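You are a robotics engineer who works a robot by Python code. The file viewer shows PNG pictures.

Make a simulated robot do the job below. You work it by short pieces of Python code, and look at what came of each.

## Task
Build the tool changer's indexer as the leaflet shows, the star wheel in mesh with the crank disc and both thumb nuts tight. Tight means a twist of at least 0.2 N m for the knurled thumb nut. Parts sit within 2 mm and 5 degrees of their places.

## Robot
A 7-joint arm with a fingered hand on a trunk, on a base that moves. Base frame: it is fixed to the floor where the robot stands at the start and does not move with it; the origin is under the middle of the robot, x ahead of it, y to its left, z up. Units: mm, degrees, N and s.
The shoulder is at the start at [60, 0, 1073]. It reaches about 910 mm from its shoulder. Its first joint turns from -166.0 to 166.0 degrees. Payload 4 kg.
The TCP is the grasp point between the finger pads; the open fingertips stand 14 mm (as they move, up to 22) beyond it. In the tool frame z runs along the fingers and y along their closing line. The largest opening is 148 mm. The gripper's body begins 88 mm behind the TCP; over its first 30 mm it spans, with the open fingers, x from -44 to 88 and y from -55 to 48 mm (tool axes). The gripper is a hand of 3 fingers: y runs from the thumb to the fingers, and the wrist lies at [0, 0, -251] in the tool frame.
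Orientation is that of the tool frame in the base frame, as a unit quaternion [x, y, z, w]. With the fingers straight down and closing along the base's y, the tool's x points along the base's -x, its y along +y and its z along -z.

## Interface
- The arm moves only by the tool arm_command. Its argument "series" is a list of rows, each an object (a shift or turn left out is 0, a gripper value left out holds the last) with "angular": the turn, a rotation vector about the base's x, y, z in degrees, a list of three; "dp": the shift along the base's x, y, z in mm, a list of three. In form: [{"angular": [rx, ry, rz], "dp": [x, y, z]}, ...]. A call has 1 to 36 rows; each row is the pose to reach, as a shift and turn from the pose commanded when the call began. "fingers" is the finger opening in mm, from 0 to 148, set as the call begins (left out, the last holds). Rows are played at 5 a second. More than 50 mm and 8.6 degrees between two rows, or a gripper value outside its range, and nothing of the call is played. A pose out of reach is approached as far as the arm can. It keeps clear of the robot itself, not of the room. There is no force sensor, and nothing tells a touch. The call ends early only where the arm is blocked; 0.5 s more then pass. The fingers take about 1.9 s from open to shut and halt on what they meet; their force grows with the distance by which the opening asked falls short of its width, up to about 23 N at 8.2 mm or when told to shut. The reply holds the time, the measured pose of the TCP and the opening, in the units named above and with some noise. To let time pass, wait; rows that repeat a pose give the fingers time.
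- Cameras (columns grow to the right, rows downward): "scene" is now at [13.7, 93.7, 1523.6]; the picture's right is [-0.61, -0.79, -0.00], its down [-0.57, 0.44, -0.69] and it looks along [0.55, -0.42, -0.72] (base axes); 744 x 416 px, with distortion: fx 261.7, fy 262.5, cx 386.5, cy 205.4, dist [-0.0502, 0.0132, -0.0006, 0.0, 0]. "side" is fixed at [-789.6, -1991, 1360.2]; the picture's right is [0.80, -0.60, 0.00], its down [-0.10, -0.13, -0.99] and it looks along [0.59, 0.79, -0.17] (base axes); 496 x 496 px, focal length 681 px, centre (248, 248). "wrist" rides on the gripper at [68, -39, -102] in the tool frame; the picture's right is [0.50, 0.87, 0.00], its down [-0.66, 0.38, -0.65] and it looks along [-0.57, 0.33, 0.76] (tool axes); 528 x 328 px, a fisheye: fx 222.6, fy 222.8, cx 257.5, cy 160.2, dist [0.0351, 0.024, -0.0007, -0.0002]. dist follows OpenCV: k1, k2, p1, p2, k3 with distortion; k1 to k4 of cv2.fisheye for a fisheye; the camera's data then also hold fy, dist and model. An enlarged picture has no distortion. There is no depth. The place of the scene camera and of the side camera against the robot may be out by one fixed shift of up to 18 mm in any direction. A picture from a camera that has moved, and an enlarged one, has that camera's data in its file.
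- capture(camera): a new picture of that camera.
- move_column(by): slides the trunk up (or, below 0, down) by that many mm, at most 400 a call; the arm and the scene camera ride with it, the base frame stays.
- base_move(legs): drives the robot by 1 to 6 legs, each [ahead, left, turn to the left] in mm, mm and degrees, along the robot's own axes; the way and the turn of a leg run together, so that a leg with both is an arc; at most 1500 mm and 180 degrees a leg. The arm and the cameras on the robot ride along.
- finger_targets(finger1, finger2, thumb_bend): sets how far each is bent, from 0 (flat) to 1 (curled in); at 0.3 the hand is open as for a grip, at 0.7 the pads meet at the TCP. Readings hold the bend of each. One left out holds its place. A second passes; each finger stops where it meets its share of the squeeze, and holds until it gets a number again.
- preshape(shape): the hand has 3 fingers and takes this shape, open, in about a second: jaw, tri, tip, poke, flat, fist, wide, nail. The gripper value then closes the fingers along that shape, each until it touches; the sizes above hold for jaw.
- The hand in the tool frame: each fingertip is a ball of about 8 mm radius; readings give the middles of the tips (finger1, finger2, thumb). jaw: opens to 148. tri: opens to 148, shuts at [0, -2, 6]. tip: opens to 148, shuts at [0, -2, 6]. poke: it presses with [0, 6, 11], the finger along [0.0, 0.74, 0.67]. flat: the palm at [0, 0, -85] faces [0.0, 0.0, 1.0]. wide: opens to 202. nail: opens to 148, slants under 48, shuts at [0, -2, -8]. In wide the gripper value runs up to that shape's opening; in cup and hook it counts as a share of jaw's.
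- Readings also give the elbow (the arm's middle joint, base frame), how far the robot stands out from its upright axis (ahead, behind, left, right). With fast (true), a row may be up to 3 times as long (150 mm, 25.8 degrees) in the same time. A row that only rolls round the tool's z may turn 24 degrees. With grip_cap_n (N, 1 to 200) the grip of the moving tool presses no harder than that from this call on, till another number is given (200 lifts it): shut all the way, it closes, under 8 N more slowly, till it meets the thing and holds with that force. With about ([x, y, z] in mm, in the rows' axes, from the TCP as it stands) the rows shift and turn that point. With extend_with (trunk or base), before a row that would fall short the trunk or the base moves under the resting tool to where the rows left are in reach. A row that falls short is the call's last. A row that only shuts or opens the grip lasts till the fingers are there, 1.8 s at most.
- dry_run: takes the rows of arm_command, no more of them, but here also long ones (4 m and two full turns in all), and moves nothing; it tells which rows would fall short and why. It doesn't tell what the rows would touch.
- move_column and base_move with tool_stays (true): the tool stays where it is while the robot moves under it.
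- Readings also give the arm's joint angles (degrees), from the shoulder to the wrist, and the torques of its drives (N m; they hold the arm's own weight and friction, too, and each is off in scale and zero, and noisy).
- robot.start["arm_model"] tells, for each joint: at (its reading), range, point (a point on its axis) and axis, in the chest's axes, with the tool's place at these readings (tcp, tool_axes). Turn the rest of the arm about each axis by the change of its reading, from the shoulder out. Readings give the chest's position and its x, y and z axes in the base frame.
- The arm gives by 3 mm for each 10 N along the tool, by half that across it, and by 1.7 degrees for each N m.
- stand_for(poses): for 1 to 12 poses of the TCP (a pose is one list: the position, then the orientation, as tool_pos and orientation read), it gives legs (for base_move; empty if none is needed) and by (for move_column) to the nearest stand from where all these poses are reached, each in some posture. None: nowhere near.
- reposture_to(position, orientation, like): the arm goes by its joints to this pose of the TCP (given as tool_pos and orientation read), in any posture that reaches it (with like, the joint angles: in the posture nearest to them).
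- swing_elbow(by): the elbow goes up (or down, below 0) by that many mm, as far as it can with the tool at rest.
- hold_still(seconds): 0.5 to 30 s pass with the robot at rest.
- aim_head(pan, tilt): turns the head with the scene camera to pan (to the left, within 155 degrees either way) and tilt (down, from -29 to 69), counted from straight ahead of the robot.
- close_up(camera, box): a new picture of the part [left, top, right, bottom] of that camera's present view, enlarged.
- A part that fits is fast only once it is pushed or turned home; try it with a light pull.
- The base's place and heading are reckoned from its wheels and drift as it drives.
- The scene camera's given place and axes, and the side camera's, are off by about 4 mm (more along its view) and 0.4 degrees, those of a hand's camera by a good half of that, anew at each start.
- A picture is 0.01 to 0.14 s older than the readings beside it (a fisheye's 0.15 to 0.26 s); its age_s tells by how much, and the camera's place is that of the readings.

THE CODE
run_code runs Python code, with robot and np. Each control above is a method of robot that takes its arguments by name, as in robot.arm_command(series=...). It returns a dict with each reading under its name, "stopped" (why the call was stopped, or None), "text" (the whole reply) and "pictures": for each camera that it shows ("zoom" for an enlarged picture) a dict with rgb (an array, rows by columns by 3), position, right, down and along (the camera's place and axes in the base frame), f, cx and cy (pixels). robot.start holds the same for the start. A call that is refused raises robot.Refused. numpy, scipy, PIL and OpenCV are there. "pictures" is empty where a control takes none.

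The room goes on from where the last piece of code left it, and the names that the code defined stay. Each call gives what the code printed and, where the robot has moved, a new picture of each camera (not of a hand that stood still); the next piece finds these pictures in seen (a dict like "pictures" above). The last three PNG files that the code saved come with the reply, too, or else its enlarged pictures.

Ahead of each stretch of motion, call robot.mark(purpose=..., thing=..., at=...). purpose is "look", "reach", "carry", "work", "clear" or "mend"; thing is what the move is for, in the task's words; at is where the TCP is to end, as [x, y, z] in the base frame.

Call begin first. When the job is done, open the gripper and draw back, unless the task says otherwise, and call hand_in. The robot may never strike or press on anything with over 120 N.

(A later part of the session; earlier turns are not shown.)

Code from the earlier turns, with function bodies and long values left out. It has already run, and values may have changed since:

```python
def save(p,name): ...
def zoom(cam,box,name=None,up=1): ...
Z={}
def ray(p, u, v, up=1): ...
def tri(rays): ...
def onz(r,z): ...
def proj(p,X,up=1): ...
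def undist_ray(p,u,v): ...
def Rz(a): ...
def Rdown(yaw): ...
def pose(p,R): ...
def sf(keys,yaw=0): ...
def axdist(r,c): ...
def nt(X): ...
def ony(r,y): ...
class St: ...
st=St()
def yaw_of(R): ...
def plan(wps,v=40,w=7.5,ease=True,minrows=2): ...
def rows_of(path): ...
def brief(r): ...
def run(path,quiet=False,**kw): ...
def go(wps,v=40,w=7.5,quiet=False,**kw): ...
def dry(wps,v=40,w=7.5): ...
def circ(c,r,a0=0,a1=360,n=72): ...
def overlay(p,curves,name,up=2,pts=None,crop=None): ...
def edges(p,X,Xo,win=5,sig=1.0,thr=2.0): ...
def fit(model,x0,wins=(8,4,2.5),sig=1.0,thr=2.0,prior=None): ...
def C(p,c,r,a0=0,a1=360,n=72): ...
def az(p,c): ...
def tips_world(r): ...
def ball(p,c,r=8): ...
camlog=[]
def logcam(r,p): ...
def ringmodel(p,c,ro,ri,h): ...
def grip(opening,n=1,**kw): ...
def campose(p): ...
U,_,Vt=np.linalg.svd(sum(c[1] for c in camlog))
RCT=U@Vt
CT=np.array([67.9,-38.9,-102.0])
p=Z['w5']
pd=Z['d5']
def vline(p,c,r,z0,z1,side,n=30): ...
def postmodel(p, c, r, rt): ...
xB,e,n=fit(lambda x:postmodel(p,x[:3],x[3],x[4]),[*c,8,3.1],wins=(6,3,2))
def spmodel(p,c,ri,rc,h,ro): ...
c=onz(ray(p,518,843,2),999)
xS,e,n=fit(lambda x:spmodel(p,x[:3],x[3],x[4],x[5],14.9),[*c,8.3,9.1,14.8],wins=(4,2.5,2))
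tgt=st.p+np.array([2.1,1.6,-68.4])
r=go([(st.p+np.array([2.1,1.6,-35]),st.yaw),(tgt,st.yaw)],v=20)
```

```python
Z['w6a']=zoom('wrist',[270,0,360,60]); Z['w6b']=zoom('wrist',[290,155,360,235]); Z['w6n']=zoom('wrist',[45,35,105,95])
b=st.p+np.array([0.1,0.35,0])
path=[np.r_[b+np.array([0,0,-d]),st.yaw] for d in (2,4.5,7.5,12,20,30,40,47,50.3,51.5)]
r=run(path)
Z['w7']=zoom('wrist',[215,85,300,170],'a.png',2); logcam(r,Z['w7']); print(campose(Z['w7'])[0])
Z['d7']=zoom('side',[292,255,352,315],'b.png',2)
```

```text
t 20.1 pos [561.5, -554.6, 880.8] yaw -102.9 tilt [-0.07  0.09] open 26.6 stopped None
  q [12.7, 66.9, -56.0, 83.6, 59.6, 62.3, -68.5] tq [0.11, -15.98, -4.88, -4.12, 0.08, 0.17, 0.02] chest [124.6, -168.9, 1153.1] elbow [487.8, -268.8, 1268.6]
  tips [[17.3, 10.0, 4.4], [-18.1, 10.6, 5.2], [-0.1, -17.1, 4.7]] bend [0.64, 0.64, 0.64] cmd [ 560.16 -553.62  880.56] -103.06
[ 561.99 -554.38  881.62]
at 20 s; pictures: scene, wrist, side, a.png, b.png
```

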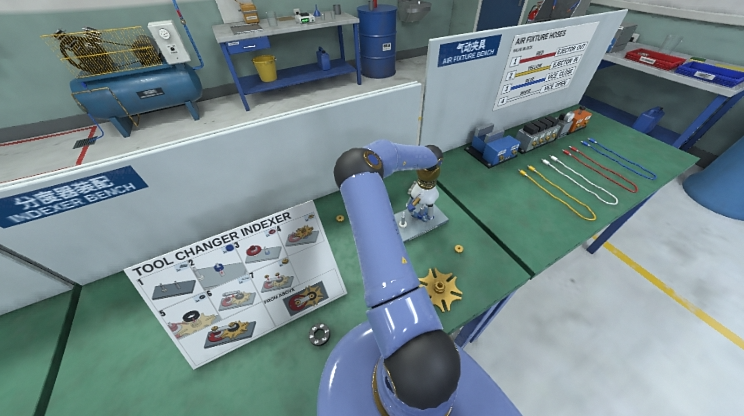

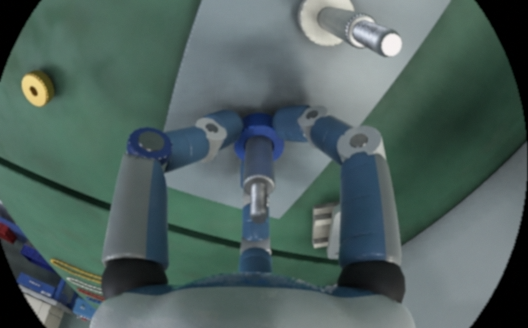

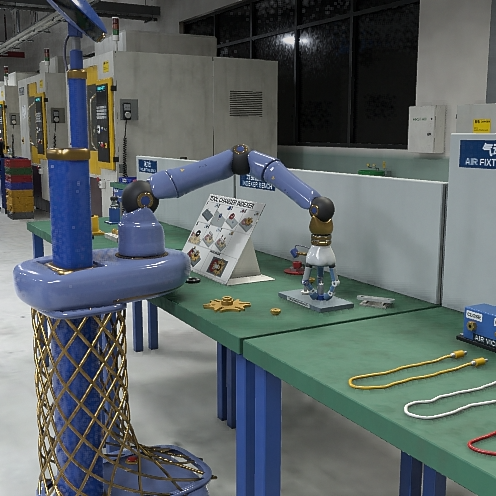

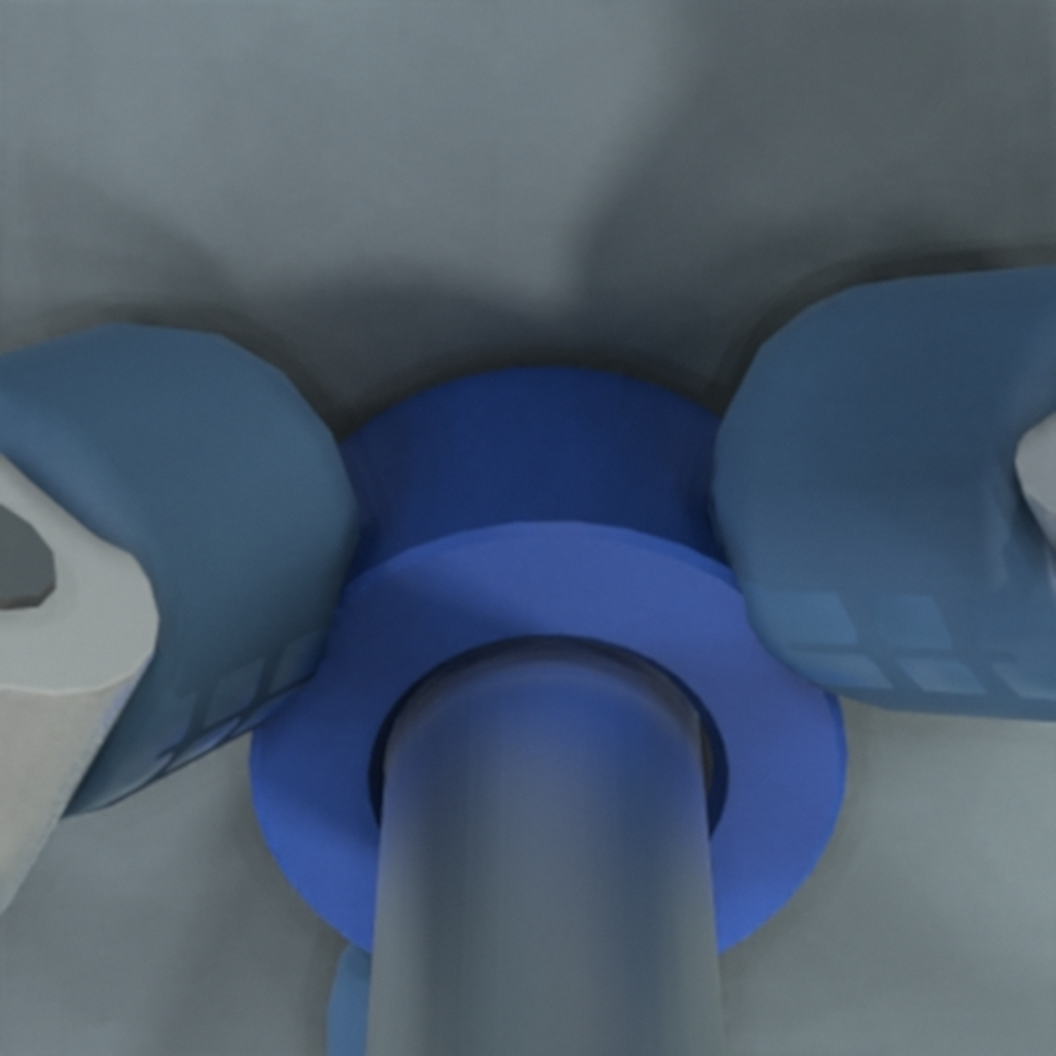

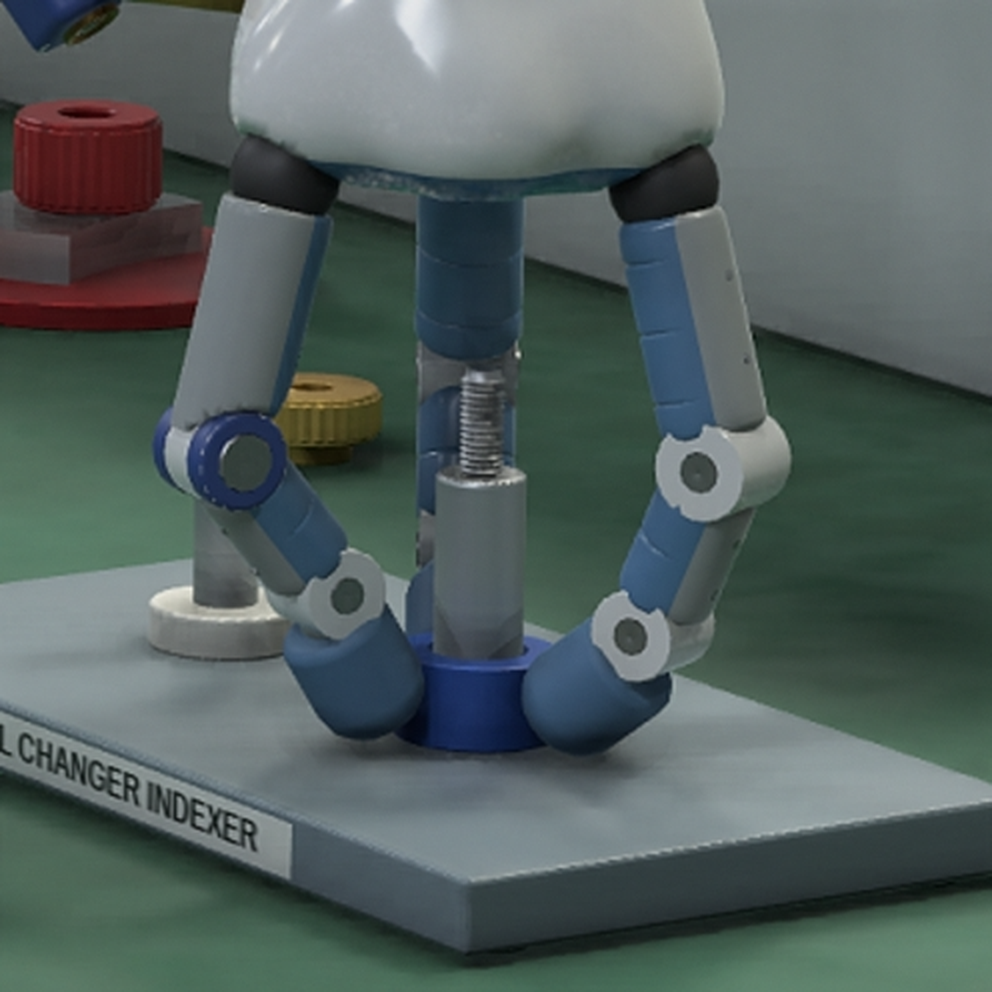

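```python
Z['w7a']=zoom('wrist',[285,0,415,75],'a.png',2); Z['w7n']=zoom('wrist',[10,55,70,120])
def shifted(p,d):
    q={k:v for k,v in p.items() if not k.startswith('_g')}; q['position']=np.array(p['position'])+np.array(d); return q
OFF=np.array([4.7,9.5,-16.5])
dc=shifted(Z['d_crank'],OFF)
print('knob',tri([ray(Z['w_crank'],614,576,2),ray(dc,451,278,2)]), onz(ray(dc,451,278,2),890))
print('pin',tri([ray(Z['w_crank'],539,518,2),ray(dc,599,401,2)]))
print('disc',onz(ray(dc,450,437,2),856),'pin base',onz(ray(dc,599,450,2),856))
k=tri([ray(Z['w_crank'],614,576,2),ray(dc,451,278,2)])[0]; pn=tri([ray(Z['w_crank'],539,518,2),ray(dc,599,401,2)])[0]
print(pn-k,np.degrees(np.arctan2(*(pn-k)[1::-1])))
print(robot.dry_run(series=[{'dp':[0,0,100]},{'dp':[200,160,100],'angular':[0,0,-90]},{'dp':[236,372,50],'angular':[0,0,-155]},{'dp':[236,372,5],'angular':[0,0,-155]}])['text'])
```

```text
knob (array([ 816.63, -157.9 ,  885.59]), [0.12461012356162471, 0.12461012356155075]) [ 800.78 -175.88  890.  ]
pin (array([ 824.75, -197.68,  863.68]), [0.25278175531944236, 0.2527817553194344])
disc [ 797.35 -180.08  856.  ] pin base [ 813.71 -209.99  856.  ]
[  8.12 -39.78 -21.91] -78.45817271599633
every row is in reach
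fingertips at the last pose, as now bent (base frame): [[792.0, -203.0, 882.0], [784.0, -168.0, 882.0], [815.0, -179.0, 882.0]]
at 20 s; pictures: scene, wrist, side, a.png
```

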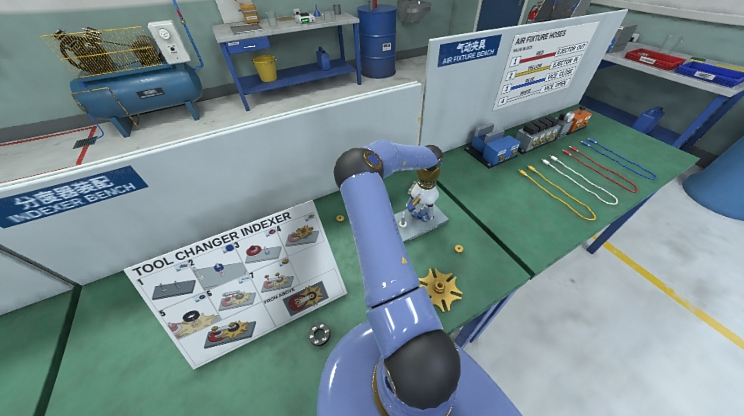

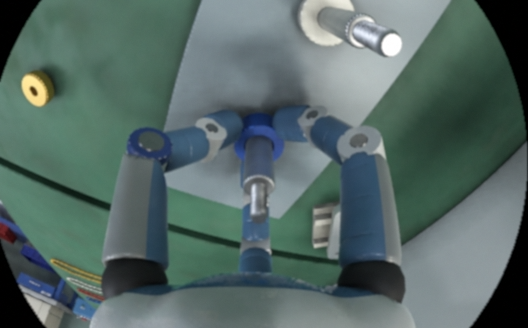

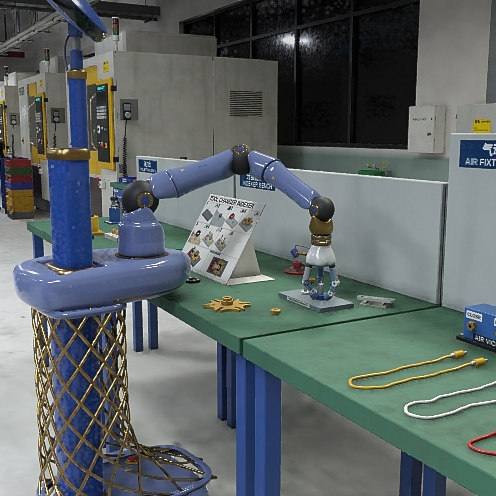

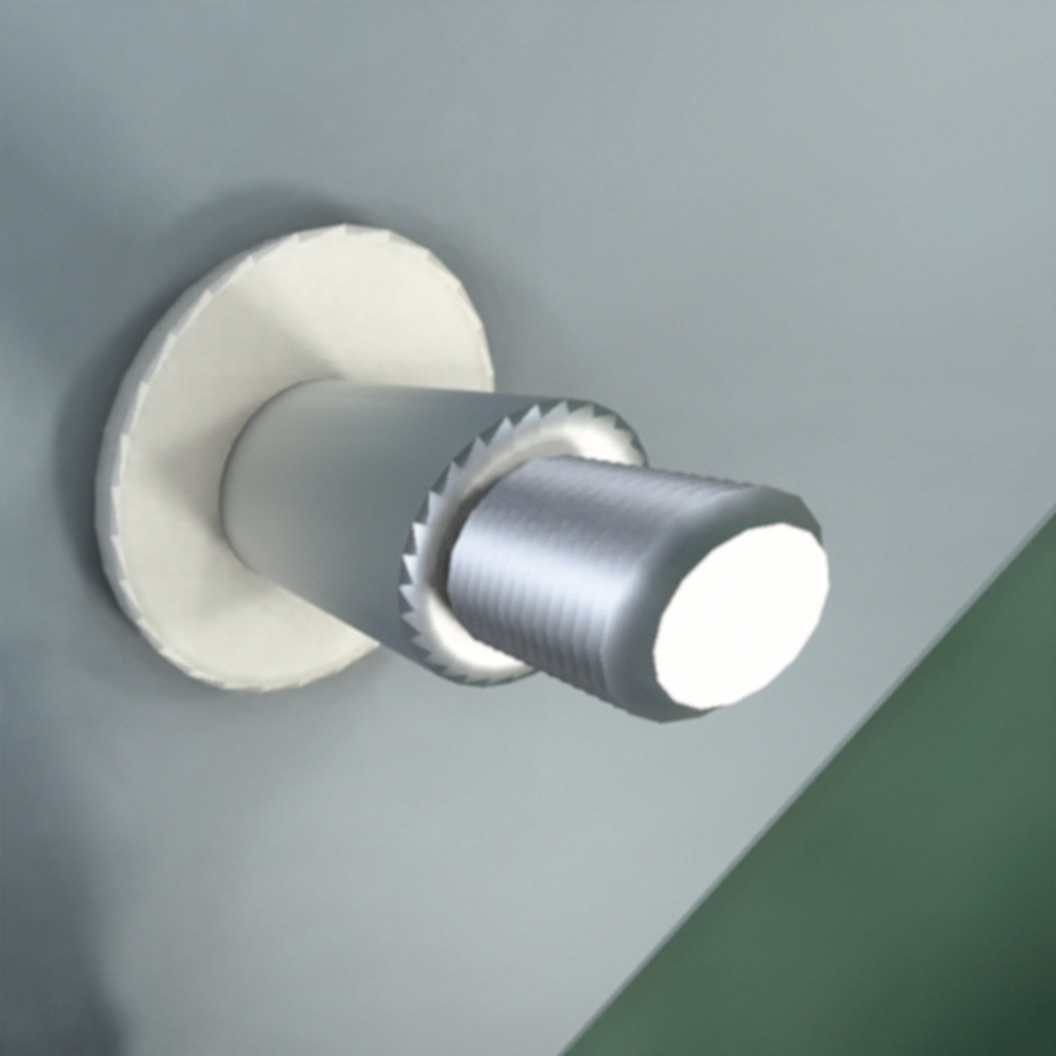

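```python
st.p=st.p+np.array([1.4,-1.1,0.4]); cmdB=st.p.copy()
robot.mark(purpose='clear',thing='blue spacer',at=[562,-555,965])
r=grip(52,quiet=True)
r=go([(st.p+np.array([0,0,40]),-103),(st.p+np.array([2,2,84]),-108)],v=30,quiet=True)
robot.mark(purpose='reach',thing='crank disc',at=[799,-178,935])
r=go([((660,-490,985),-160),((770,-370,985),-215),((799,-260,965),-250),((799,-178,935),-255)])
Z['w8']=zoom('wrist',[170,20,350,200],'a.png',2); logcam(r,Z['w8']); print(campose(Z['w8'])[0])
Z['d8']=zoom('side',[262,225,322,285],'b.png',2)
Z['d8b']=zoom('side',[200,110,360,270],'c.png',2)
```

```text
t 28.3 pos [798.3, -177.5, 934.7] yaw 104.9 tilt [ 0.2 -0.3] open 51.0 stopped None
  q [-26.5, 78.6, -75.2, 57.1, 72.2, 83.8, 136.8] tq [0.63, -18.37, -5.42, -2.9, -0.04, 0.01, -0.02] chest [124.5, -169.2, 1151.6] elbow [498.7, -51.2, 1206.4]
  tips [[29.2, 16.9, 5.3], [-29.1, 17.1, 5.5], [-0.1, -33.4, 5.8]] bend [0.56, 0.56, 0.56] cmd [ 799. -178.  935.] -255.0
[ 799.01 -176.74  935.51]
at 28 s; pictures: scene, wrist, side, a.png, b.png, c.png
```

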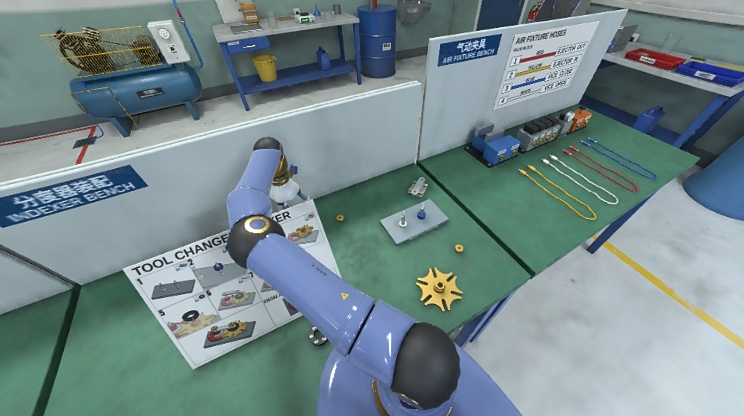

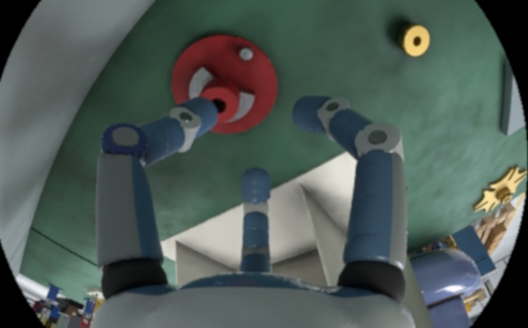

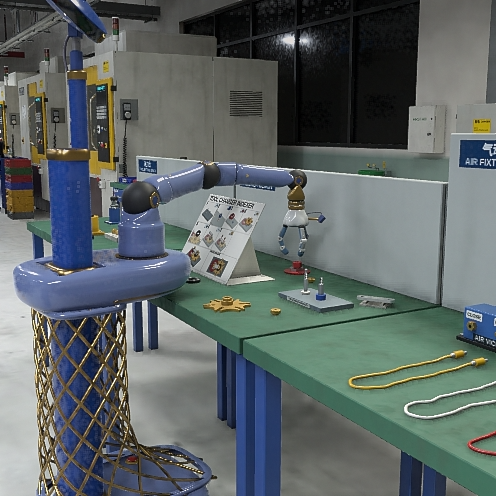

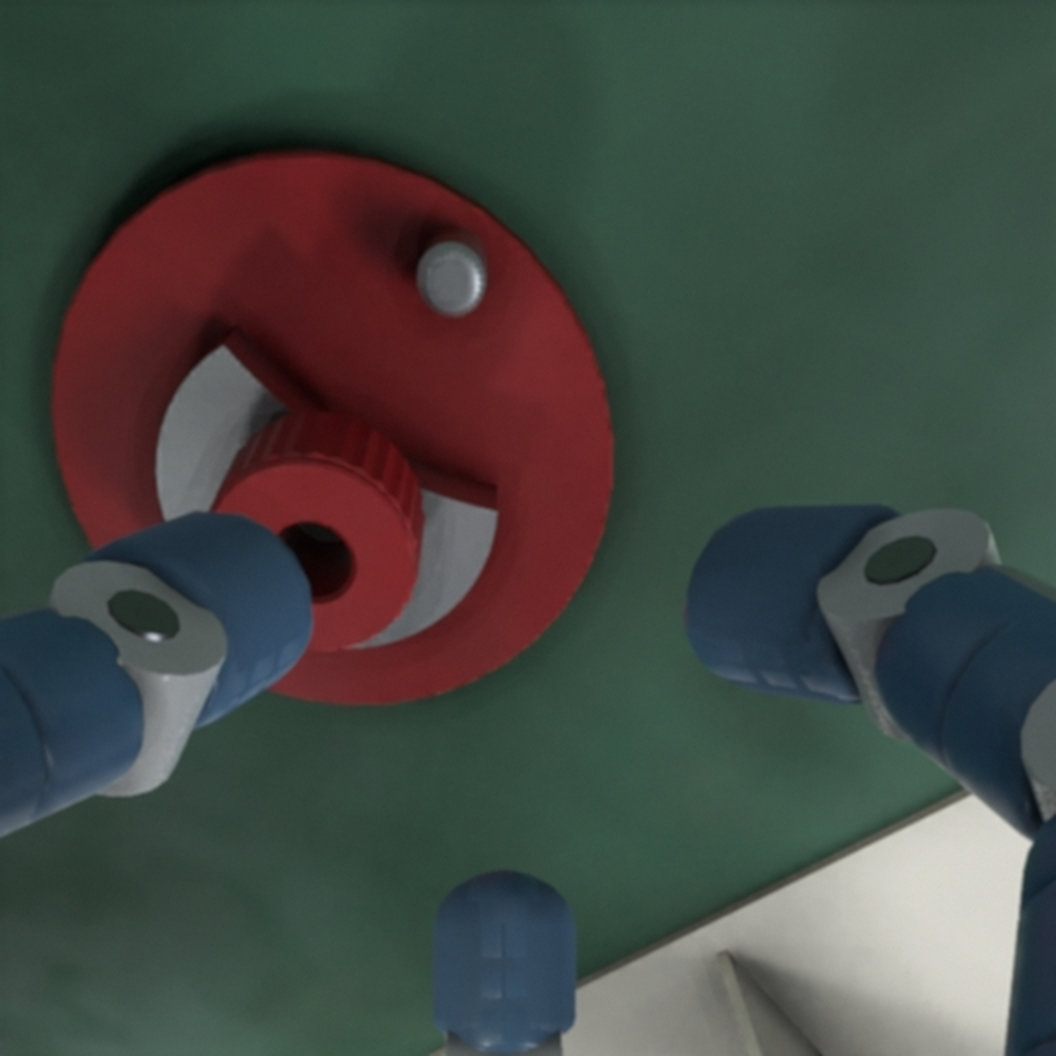

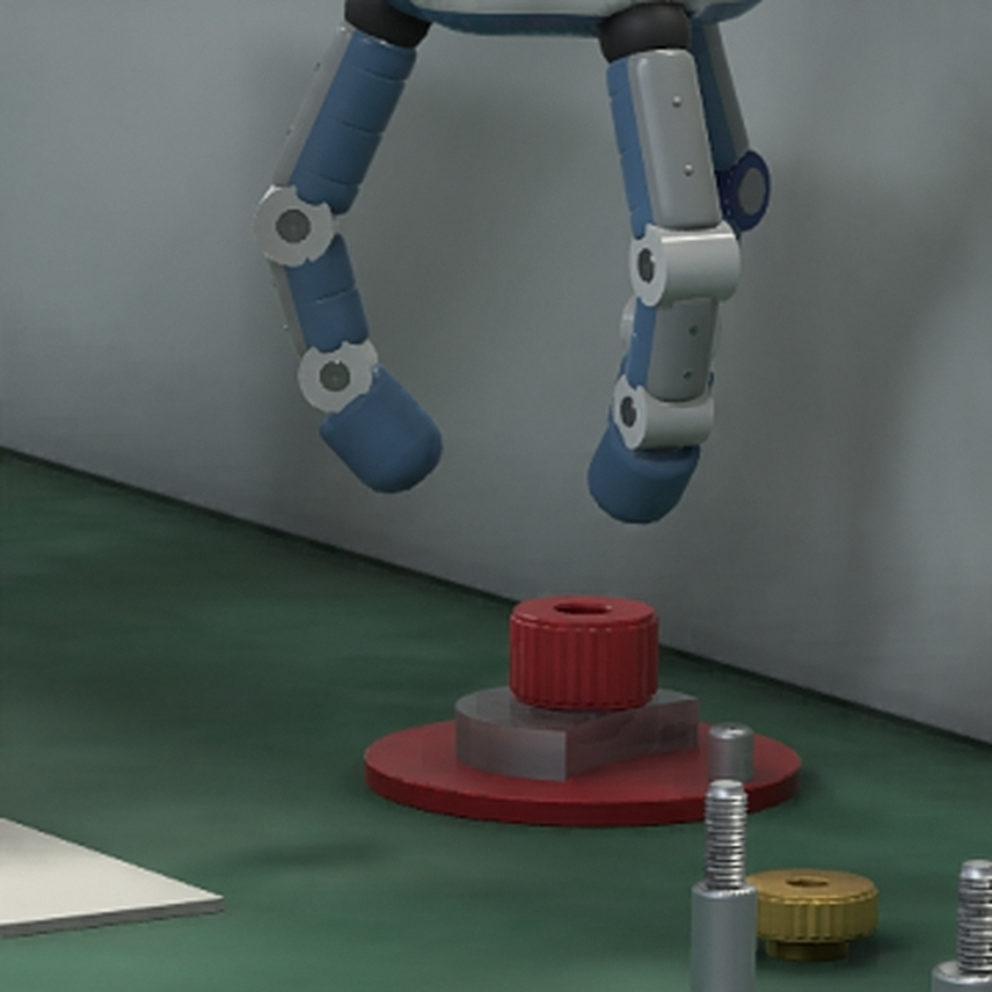

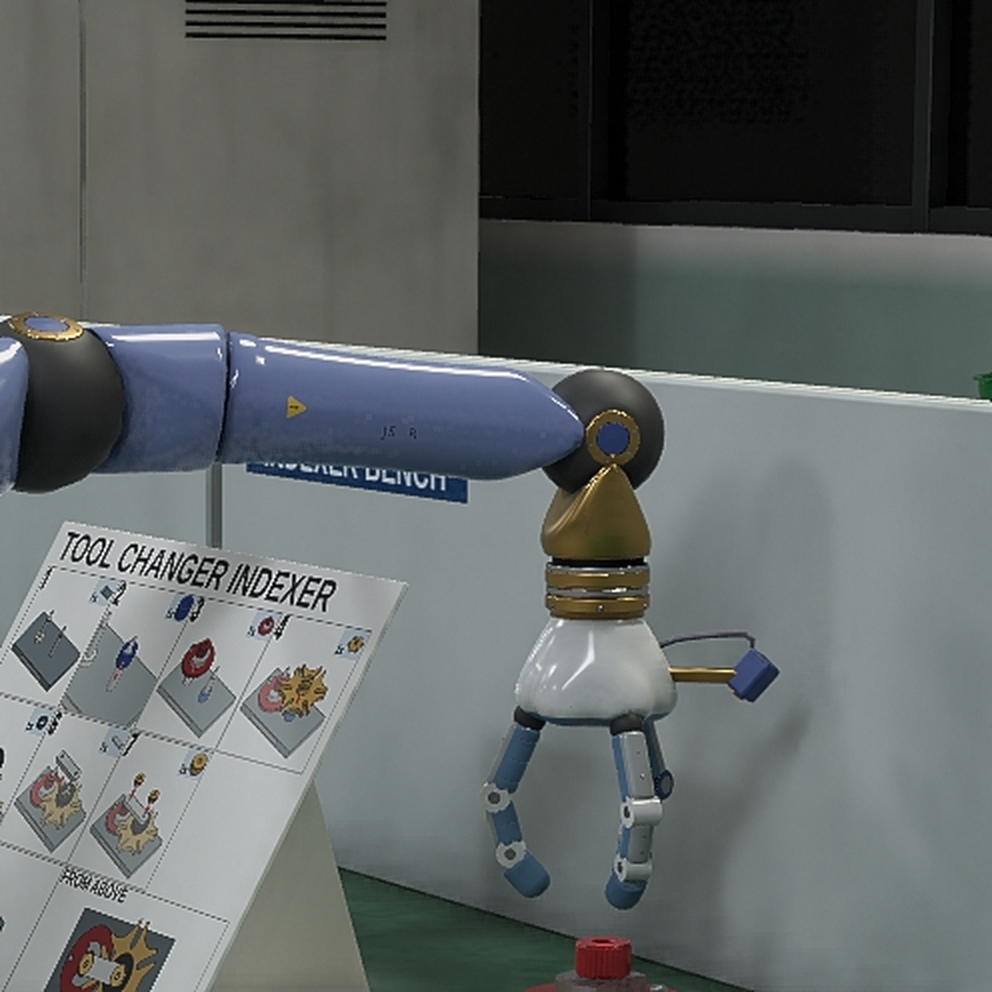

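```python
p=Z['w8']
c=onz(ray(p,335,425,2),855); print(c, onz(ray(p,316,562,2),889), onz(ray(p,452,279,2),865))
def crankmodel(p,x):
    cx,cy,z,ro,hk,rk,rh=x[:7]; a=az(p,(cx,cy,z))
    return [C(p,(cx,cy,z),ro,a+90,a+270),C(p,(cx,cy,z),ro,a-80,a+80),C(p,(cx,cy,z+hk),rh,a+180,a+360,30),C(p,(cx,cy,z+hk),rk,a+200,a+300,30)]
for z in (853,855,857):
    c=onz(ray(p,335,425,2),z)
    x,e,n=fit(lambda y:crankmodel(p,[y[0],y[1],z,*y[2:]]),[c[0],c[1],47,34,15.5,6.5],wins=(9,5,2.5),thr=1); print(z,x,e,n)
xc=np.array([x[0],x[1],z,*x[2:]])
overlay(p,[m[1] for m in crankmodel(p,xc)],'a.png',2)
pd=shifted(Z['d8'],OFF)
print('tri knob',tri([ray(p,316,562,2),ray(pd,585,608,2)]),'pin',tri([ray(p,452,279,2),ray(pd,732,731,2)]))
k=np.array([818,-160,870]); s=((k-pd['position'])@pd['along'])/pd['f']/2; print('scale',s,'disc dia',(803-365)*s,'knob',(659-511)*s)
# wall foot line from the hand camera
W8=robot.capture(camera='wrist')['pictures']['wrist']
for uv in [(150,8),(100,68),(55,140),(32,225)]:
    X=onz(undist_ray(W8,*uv),850); print('wall',X,nt(X))
print(nt(np.array([xc[0],xc[1],0])))
```

```text
[ 827.79 -164.56  855.  ] [ 821.92 -159.32  889.  ] [ 830.47 -196.67  865.  ]
853 [ 828.98 -163.65   44.91   30.46   17.66    6.81] 0.8089507713680812 77
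855 [ 827.6  -165.65   45.74   31.85   15.93    5.96] 0.725927134146114 69
857 [ 828.03 -163.97   46.17   30.36   17.27    7.68] 0.8437028437512006 76
tri knob (array([ 820.09, -156.03,  884.36]), [1.1948081470670922, 1.1948081470671903]) pin (array([ 829.06, -195.05,  862.26]), [1.4519549833744, 1.4519549833745962])
scale 0.21878849929873775 disc dia 95.82936269284714 knob 32.380697896213185
wall [ 914.99 -171.46  850.  ] [929.85 -44.68 850.  ]
wall [929.06 -94.46 850.  ] [933.25  33.52 850.  ]
wall [955.34  45.25 850.  ] [940.17 175.52 850.  ]
wall [994.35 437.19 850.  ] [925.2 569.1 850. ]
[842.67 -49.15   0.  ]
at 28 s; pictures: a.png
```

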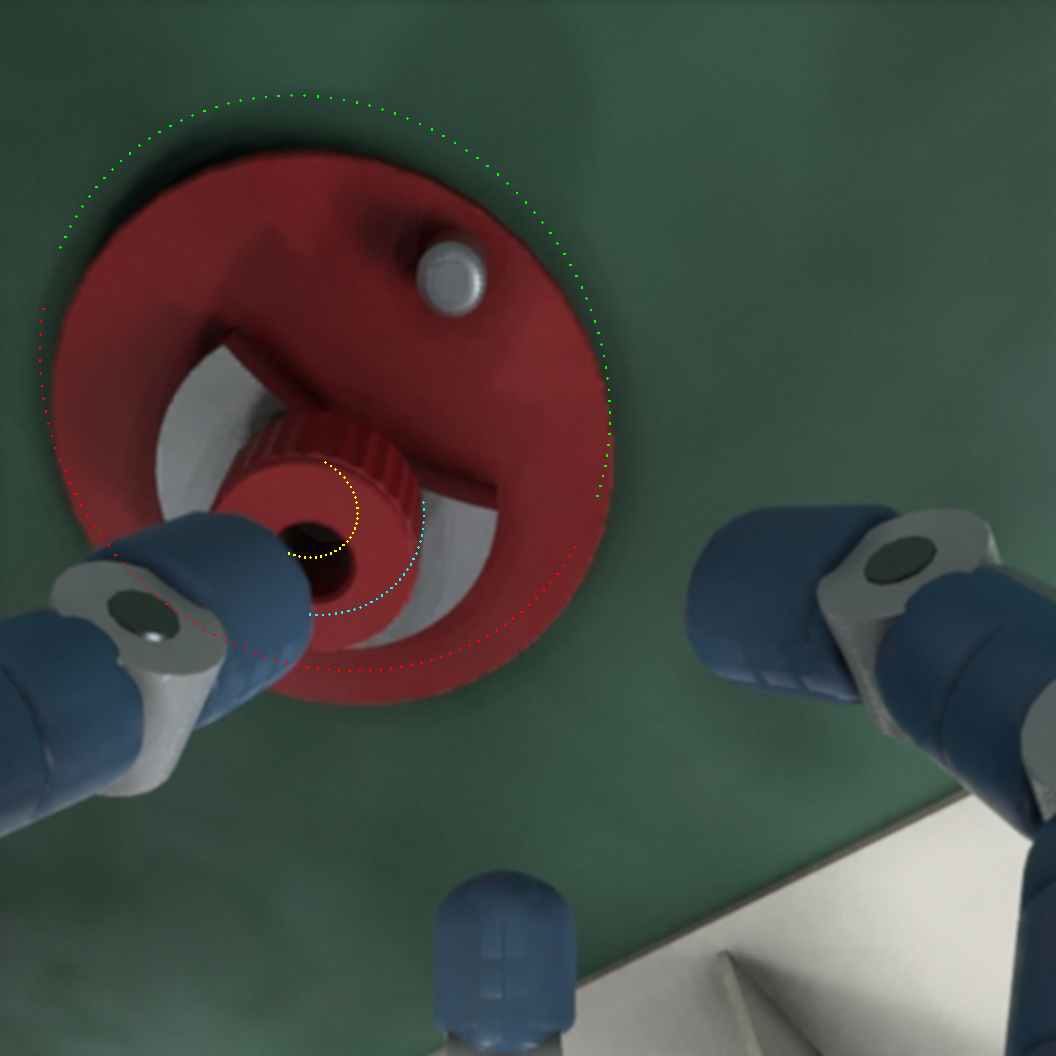

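```python
def circ_from_pts(p,uvs,z,up=2):
    X=np.array([onz(ray(p,u,v,up),z) for u,v in uvs])
    A=np.c_[2*X[:,:2],np.ones(len(X))]; s=np.linalg.lstsq(A,(X[:,:2]**2).sum(1),rcond=None)[0]
    return np.array([s[0],s[1],z]),np.sqrt(s[2]+s[0]**2+s[1]**2)
for z in (851,853,855):
    c,r0=circ_from_pts(p,[(53,390),(310,152),(613,460),(375,704),(540,262),(540,640),(120,235)],z)
    x,e,n=fit(lambda y:[C(p,(y[0],y[1],z),y[2],0,360,120)],[c[0],c[1],r0],wins=(4,2.5),thr=1); print(z,x,e,n)
for z in (882,885,888):
    c,r0=circ_from_pts(p,[(312,522),(355,565),(322,601),(283,533),(340,532),(347,590)],z); c2,r2=circ_from_pts(p,[(305,462),(418,560),(325,651),(225,500),(390,495),(395,620)],z); print(z,c,r0,c2,r2)
for z in (861,864):
    print('pin',z,circ_from_pts(p,[(452,241),(486,280),(454,316),(417,277)],z))
Z['w8n']=zoom('wrist',[385,10,445,70])
```

```text
851 [ 821.54 -156.69   48.22] 0.20369573494186982 108
853 [ 821.88 -157.49   47.7 ] 0.20369573655103262 108
855 [ 822.23 -158.3    47.18] 0.20369573493038146 108
882 [ 820.57 -155.68  882.  ] 6.53058022244129 [ 820.55 -156.07  882.  ] 15.761692324028237
885 [ 821.21 -157.14  885.  ] 6.40499214124065 [ 821.19 -157.53  885.  ] 15.458582856262886
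888 [ 821.85 -158.6   888.  ] 6.279404060026092 [ 821.83 -158.98  888.  ] 15.155473388500347
pin 861 (array([ 829.96, -195.78,  861.  ]), np.float64(5.106803923990661))
pin 864 (array([ 830.37, -196.39,  864.  ]), np.float64(5.020247925227385))
at 28 s; pictures: 095_zoom.png
```

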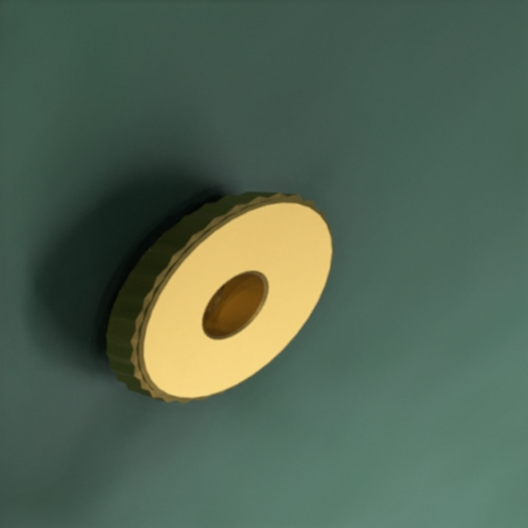

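```python
robot.mark(purpose='reach',thing='crank disc',at=[821,-157,886])
r=robot.swing_elbow(by=75); brief(r)
r=go([((812,-166,928),-265),((820.8,-157.6,908),-268)],v=15,w=5)
Z['w9']=zoom('wrist',[170,30,350,210],'a.png',2); logcam(r,Z['w9']); print(campose(Z['w9'])[0])
Z['d9']=zoom('side',[262,225,322,285],'b.png',2)
Z['d9b']=zoom('side',[200,120,360,280],'c.png',2)
```

```text
t 29.5 pos [799.1, -176.5, 935.6] yaw 105.0 tilt [ 0.11 -0.23] open 51.0 stopped None
  q [-14.2, 63.0, -33.3, 56.8, 31.7, 67.9, 149.5] tq [-0.5, -18.87, -2.65, -6.17, -0.04, 0.11, 0.02] chest [125.9, -170.6, 1153.2] elbow [492.5, -109.8, 1274.3]
  tips [[29.2, 16.9, 5.3], [-29.1, 17.1, 5.5], [-0.1, -33.4, 5.8]] bend [0.56, 0.56, 0.56] cmd [ 799. -178.  935.] -255.0
t 31.0 pos [819.9, -157.3, 908.4] yaw 92.2 tilt [0.08 0.08] open 51.0 stopped None
  q [-13.6, 70.6, -34.6, 45.8, 34.6, 71.1, 165.9] tq [0.32, -19.95, -2.47, -5.63, -0.01, -0.02, -0.02] chest [126.0, -170.2, 1153.2] elbow [506.7, -115.7, 1236.4]
  tips [[29.2, 16.9, 5.3], [-29.1, 17.1, 5.5], [-0.1, -33.4, 5.8]] bend [0.56, 0.56, 0.56] cmd [ 820.8 -157.6  908. ] -268.0
[ 819.85 -156.73  907.81]
at 31 s; pictures: scene, wrist, side, a.png, b.png, c.png
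```

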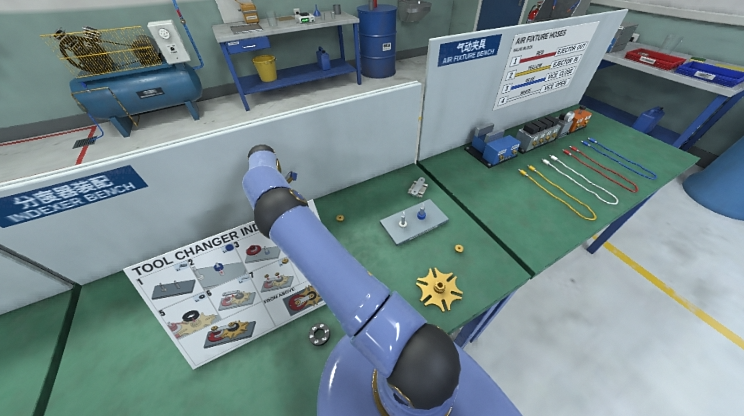

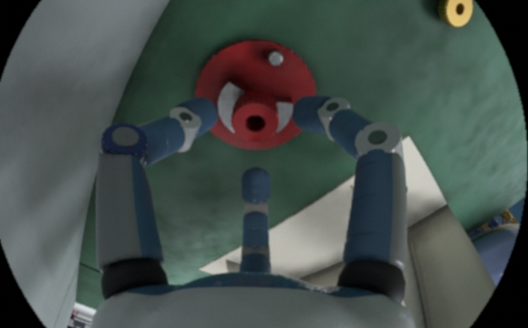

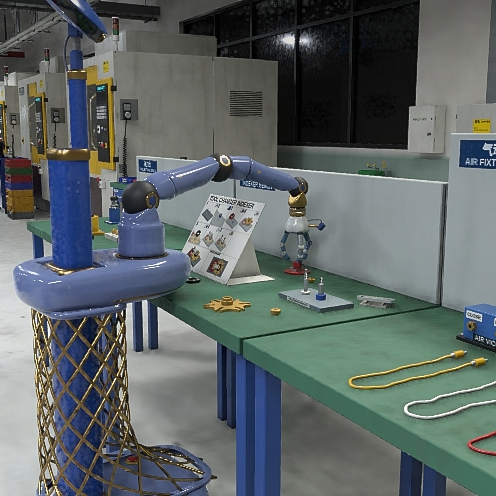

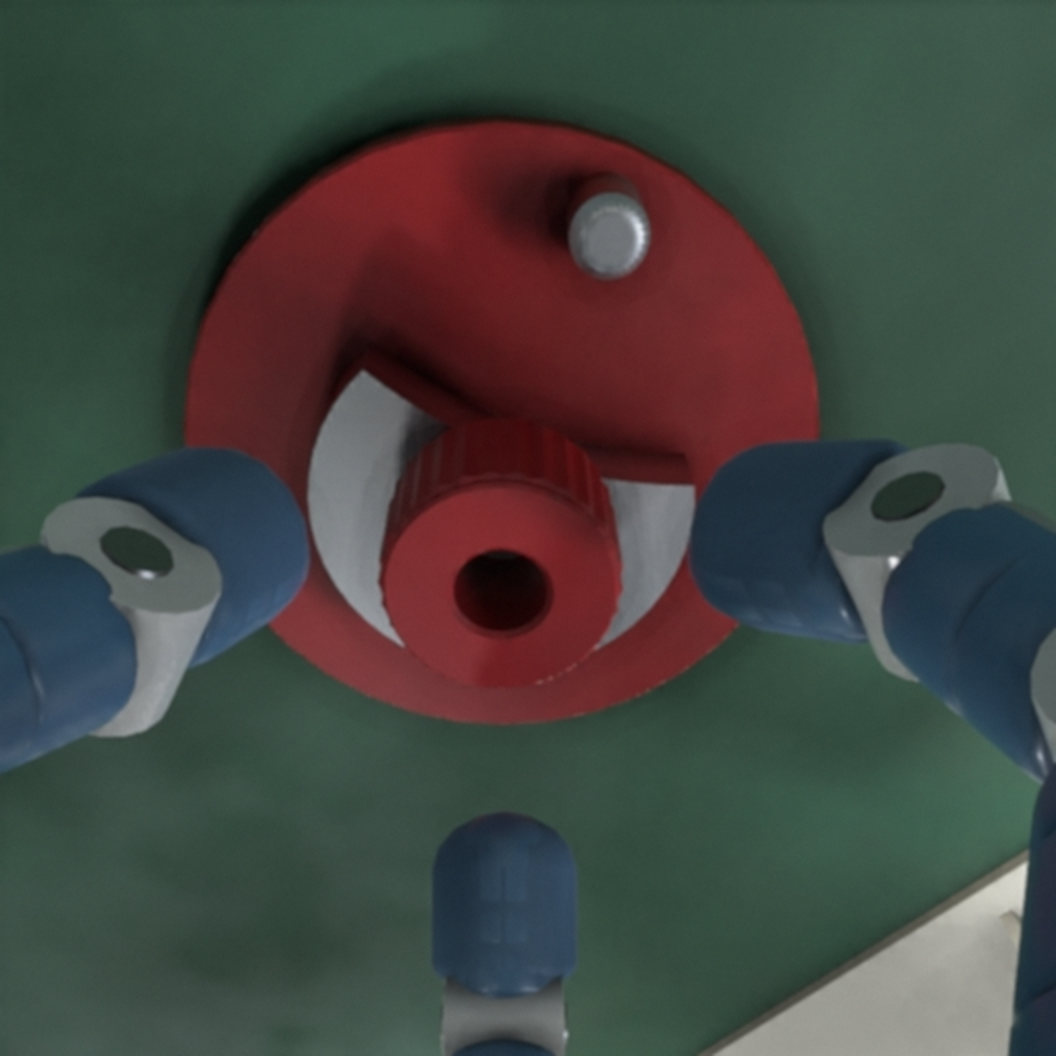

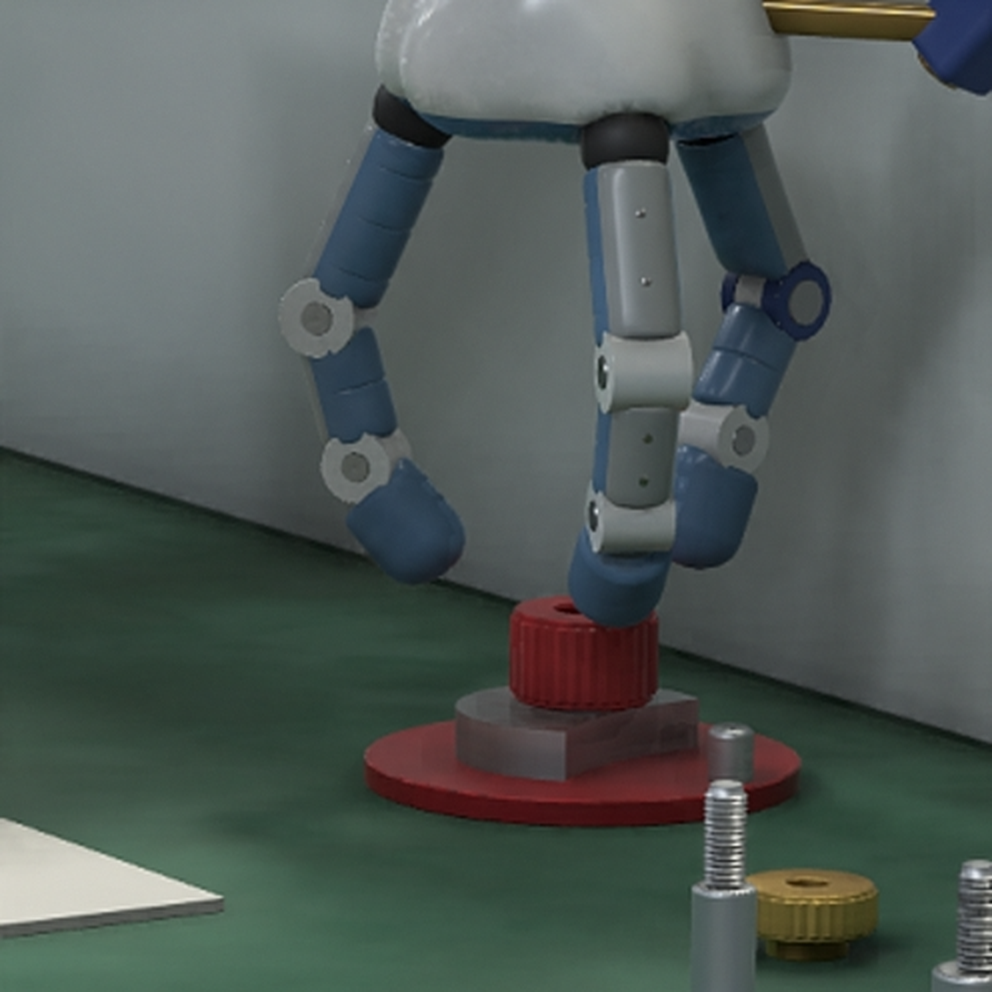

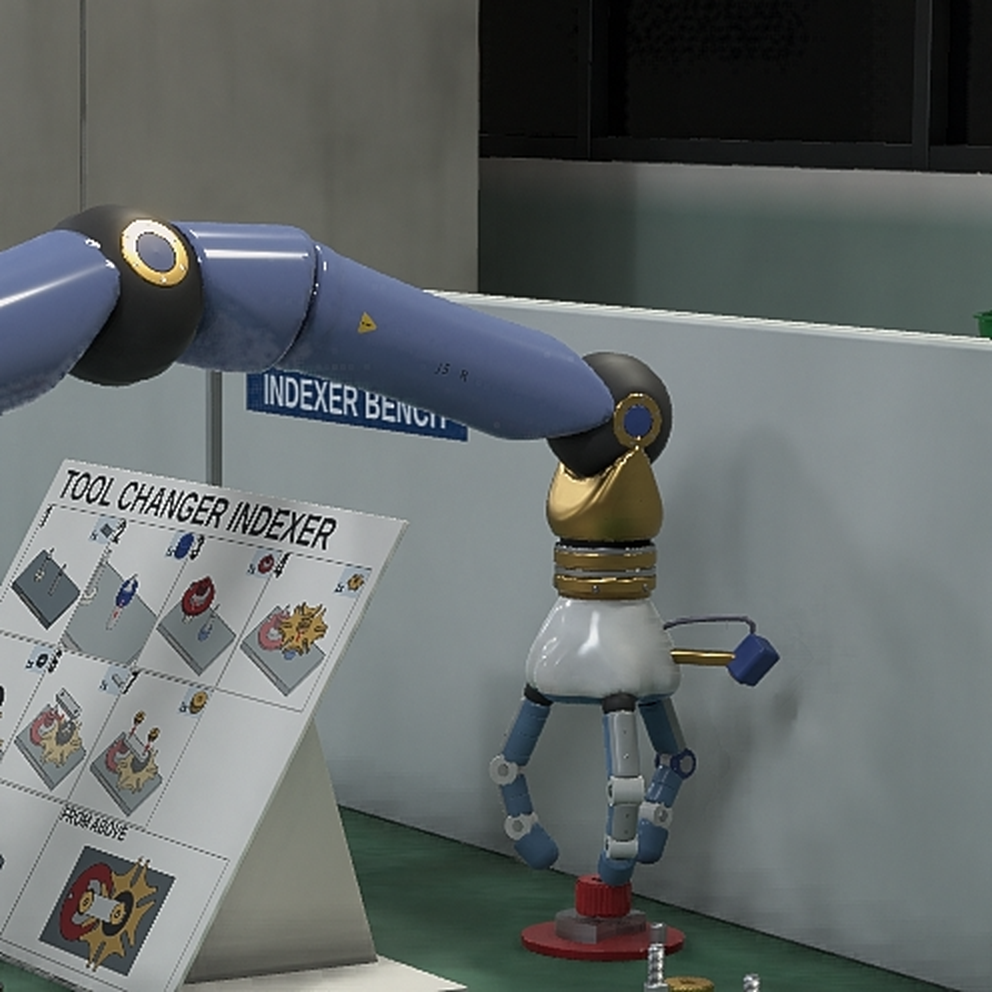

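```python
p=Z['w9']
for z in (852,):
    c,r0=circ_from_pts(p,[(185,420),(500,121),(818,410),(510,723),(300,190),(700,180),(350,685),(680,675)],z)
    x,e,n=fit(lambda y:[C(p,(y[0],y[1],z),y[2],0,360,120)],[c[0],c[1],r0],wins=(4,2.5),thr=1); print(z,x,e,n)
for z in (884,886,888): print(circ_from_pts(p,[(503,549),(553,593),(503,637),(454,593)],z))
print('pin',circ_from_pts(p,[(609,192),(650,234),(608,279),(568,238)],863))
r=go([((821.2,-157.6,885),-268)],v=10,quiet=True)
r=grip(0,grip_cap_n=16)
Z['w10']=zoom('wrist',[170,40,350,220],'a.png',2); logcam(r,Z['w10']); print(campose(Z['w10'])[0])
Z['d10']=zoom('side',[262,225,322,285],'b.png',2)
```

```text
852 [ 821.86 -157.78   47.4 ] 0.237624508817522 98
(array([ 821.2 , -157.32,  884.  ]), np.float64(6.563252833661503))
(array([ 821.84, -158.37,  886.  ]), np.float64(6.458825580977606))
(array([ 822.48, -159.41,  888.  ]), np.float64(6.354398328241702))
pin (array([ 830.33, -196.37,  863.  ]), np.float64(4.996912907542394))
t 34.6 pos [821.7, -158.0, 885.9] yaw 92.2 tilt [0.08 0.08] open 26.2 stopped None
  q [-13.3, 72.7, -34.0, 45.5, 34.9, 69.1, 165.7] tq [0.23, -21.2, -2.84, -6.33, -0.02, -0.04, -0.01] chest [126.2, -170.2, 1153.2] elbow [512.1, -113.5, 1223.5]
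  tips [[19.2, 10.6, 5.8], [-15.8, 9.4, 5.1], [-0.3, -19.7, 5.0]] bend [0.63, 0.64, 0.63] cmd [ 821.2 -157.6  885. ] -268.0
[ 821.19 -158.57  885.12]
at 35 s; pictures: scene, wrist, side, a.png, b.png
```

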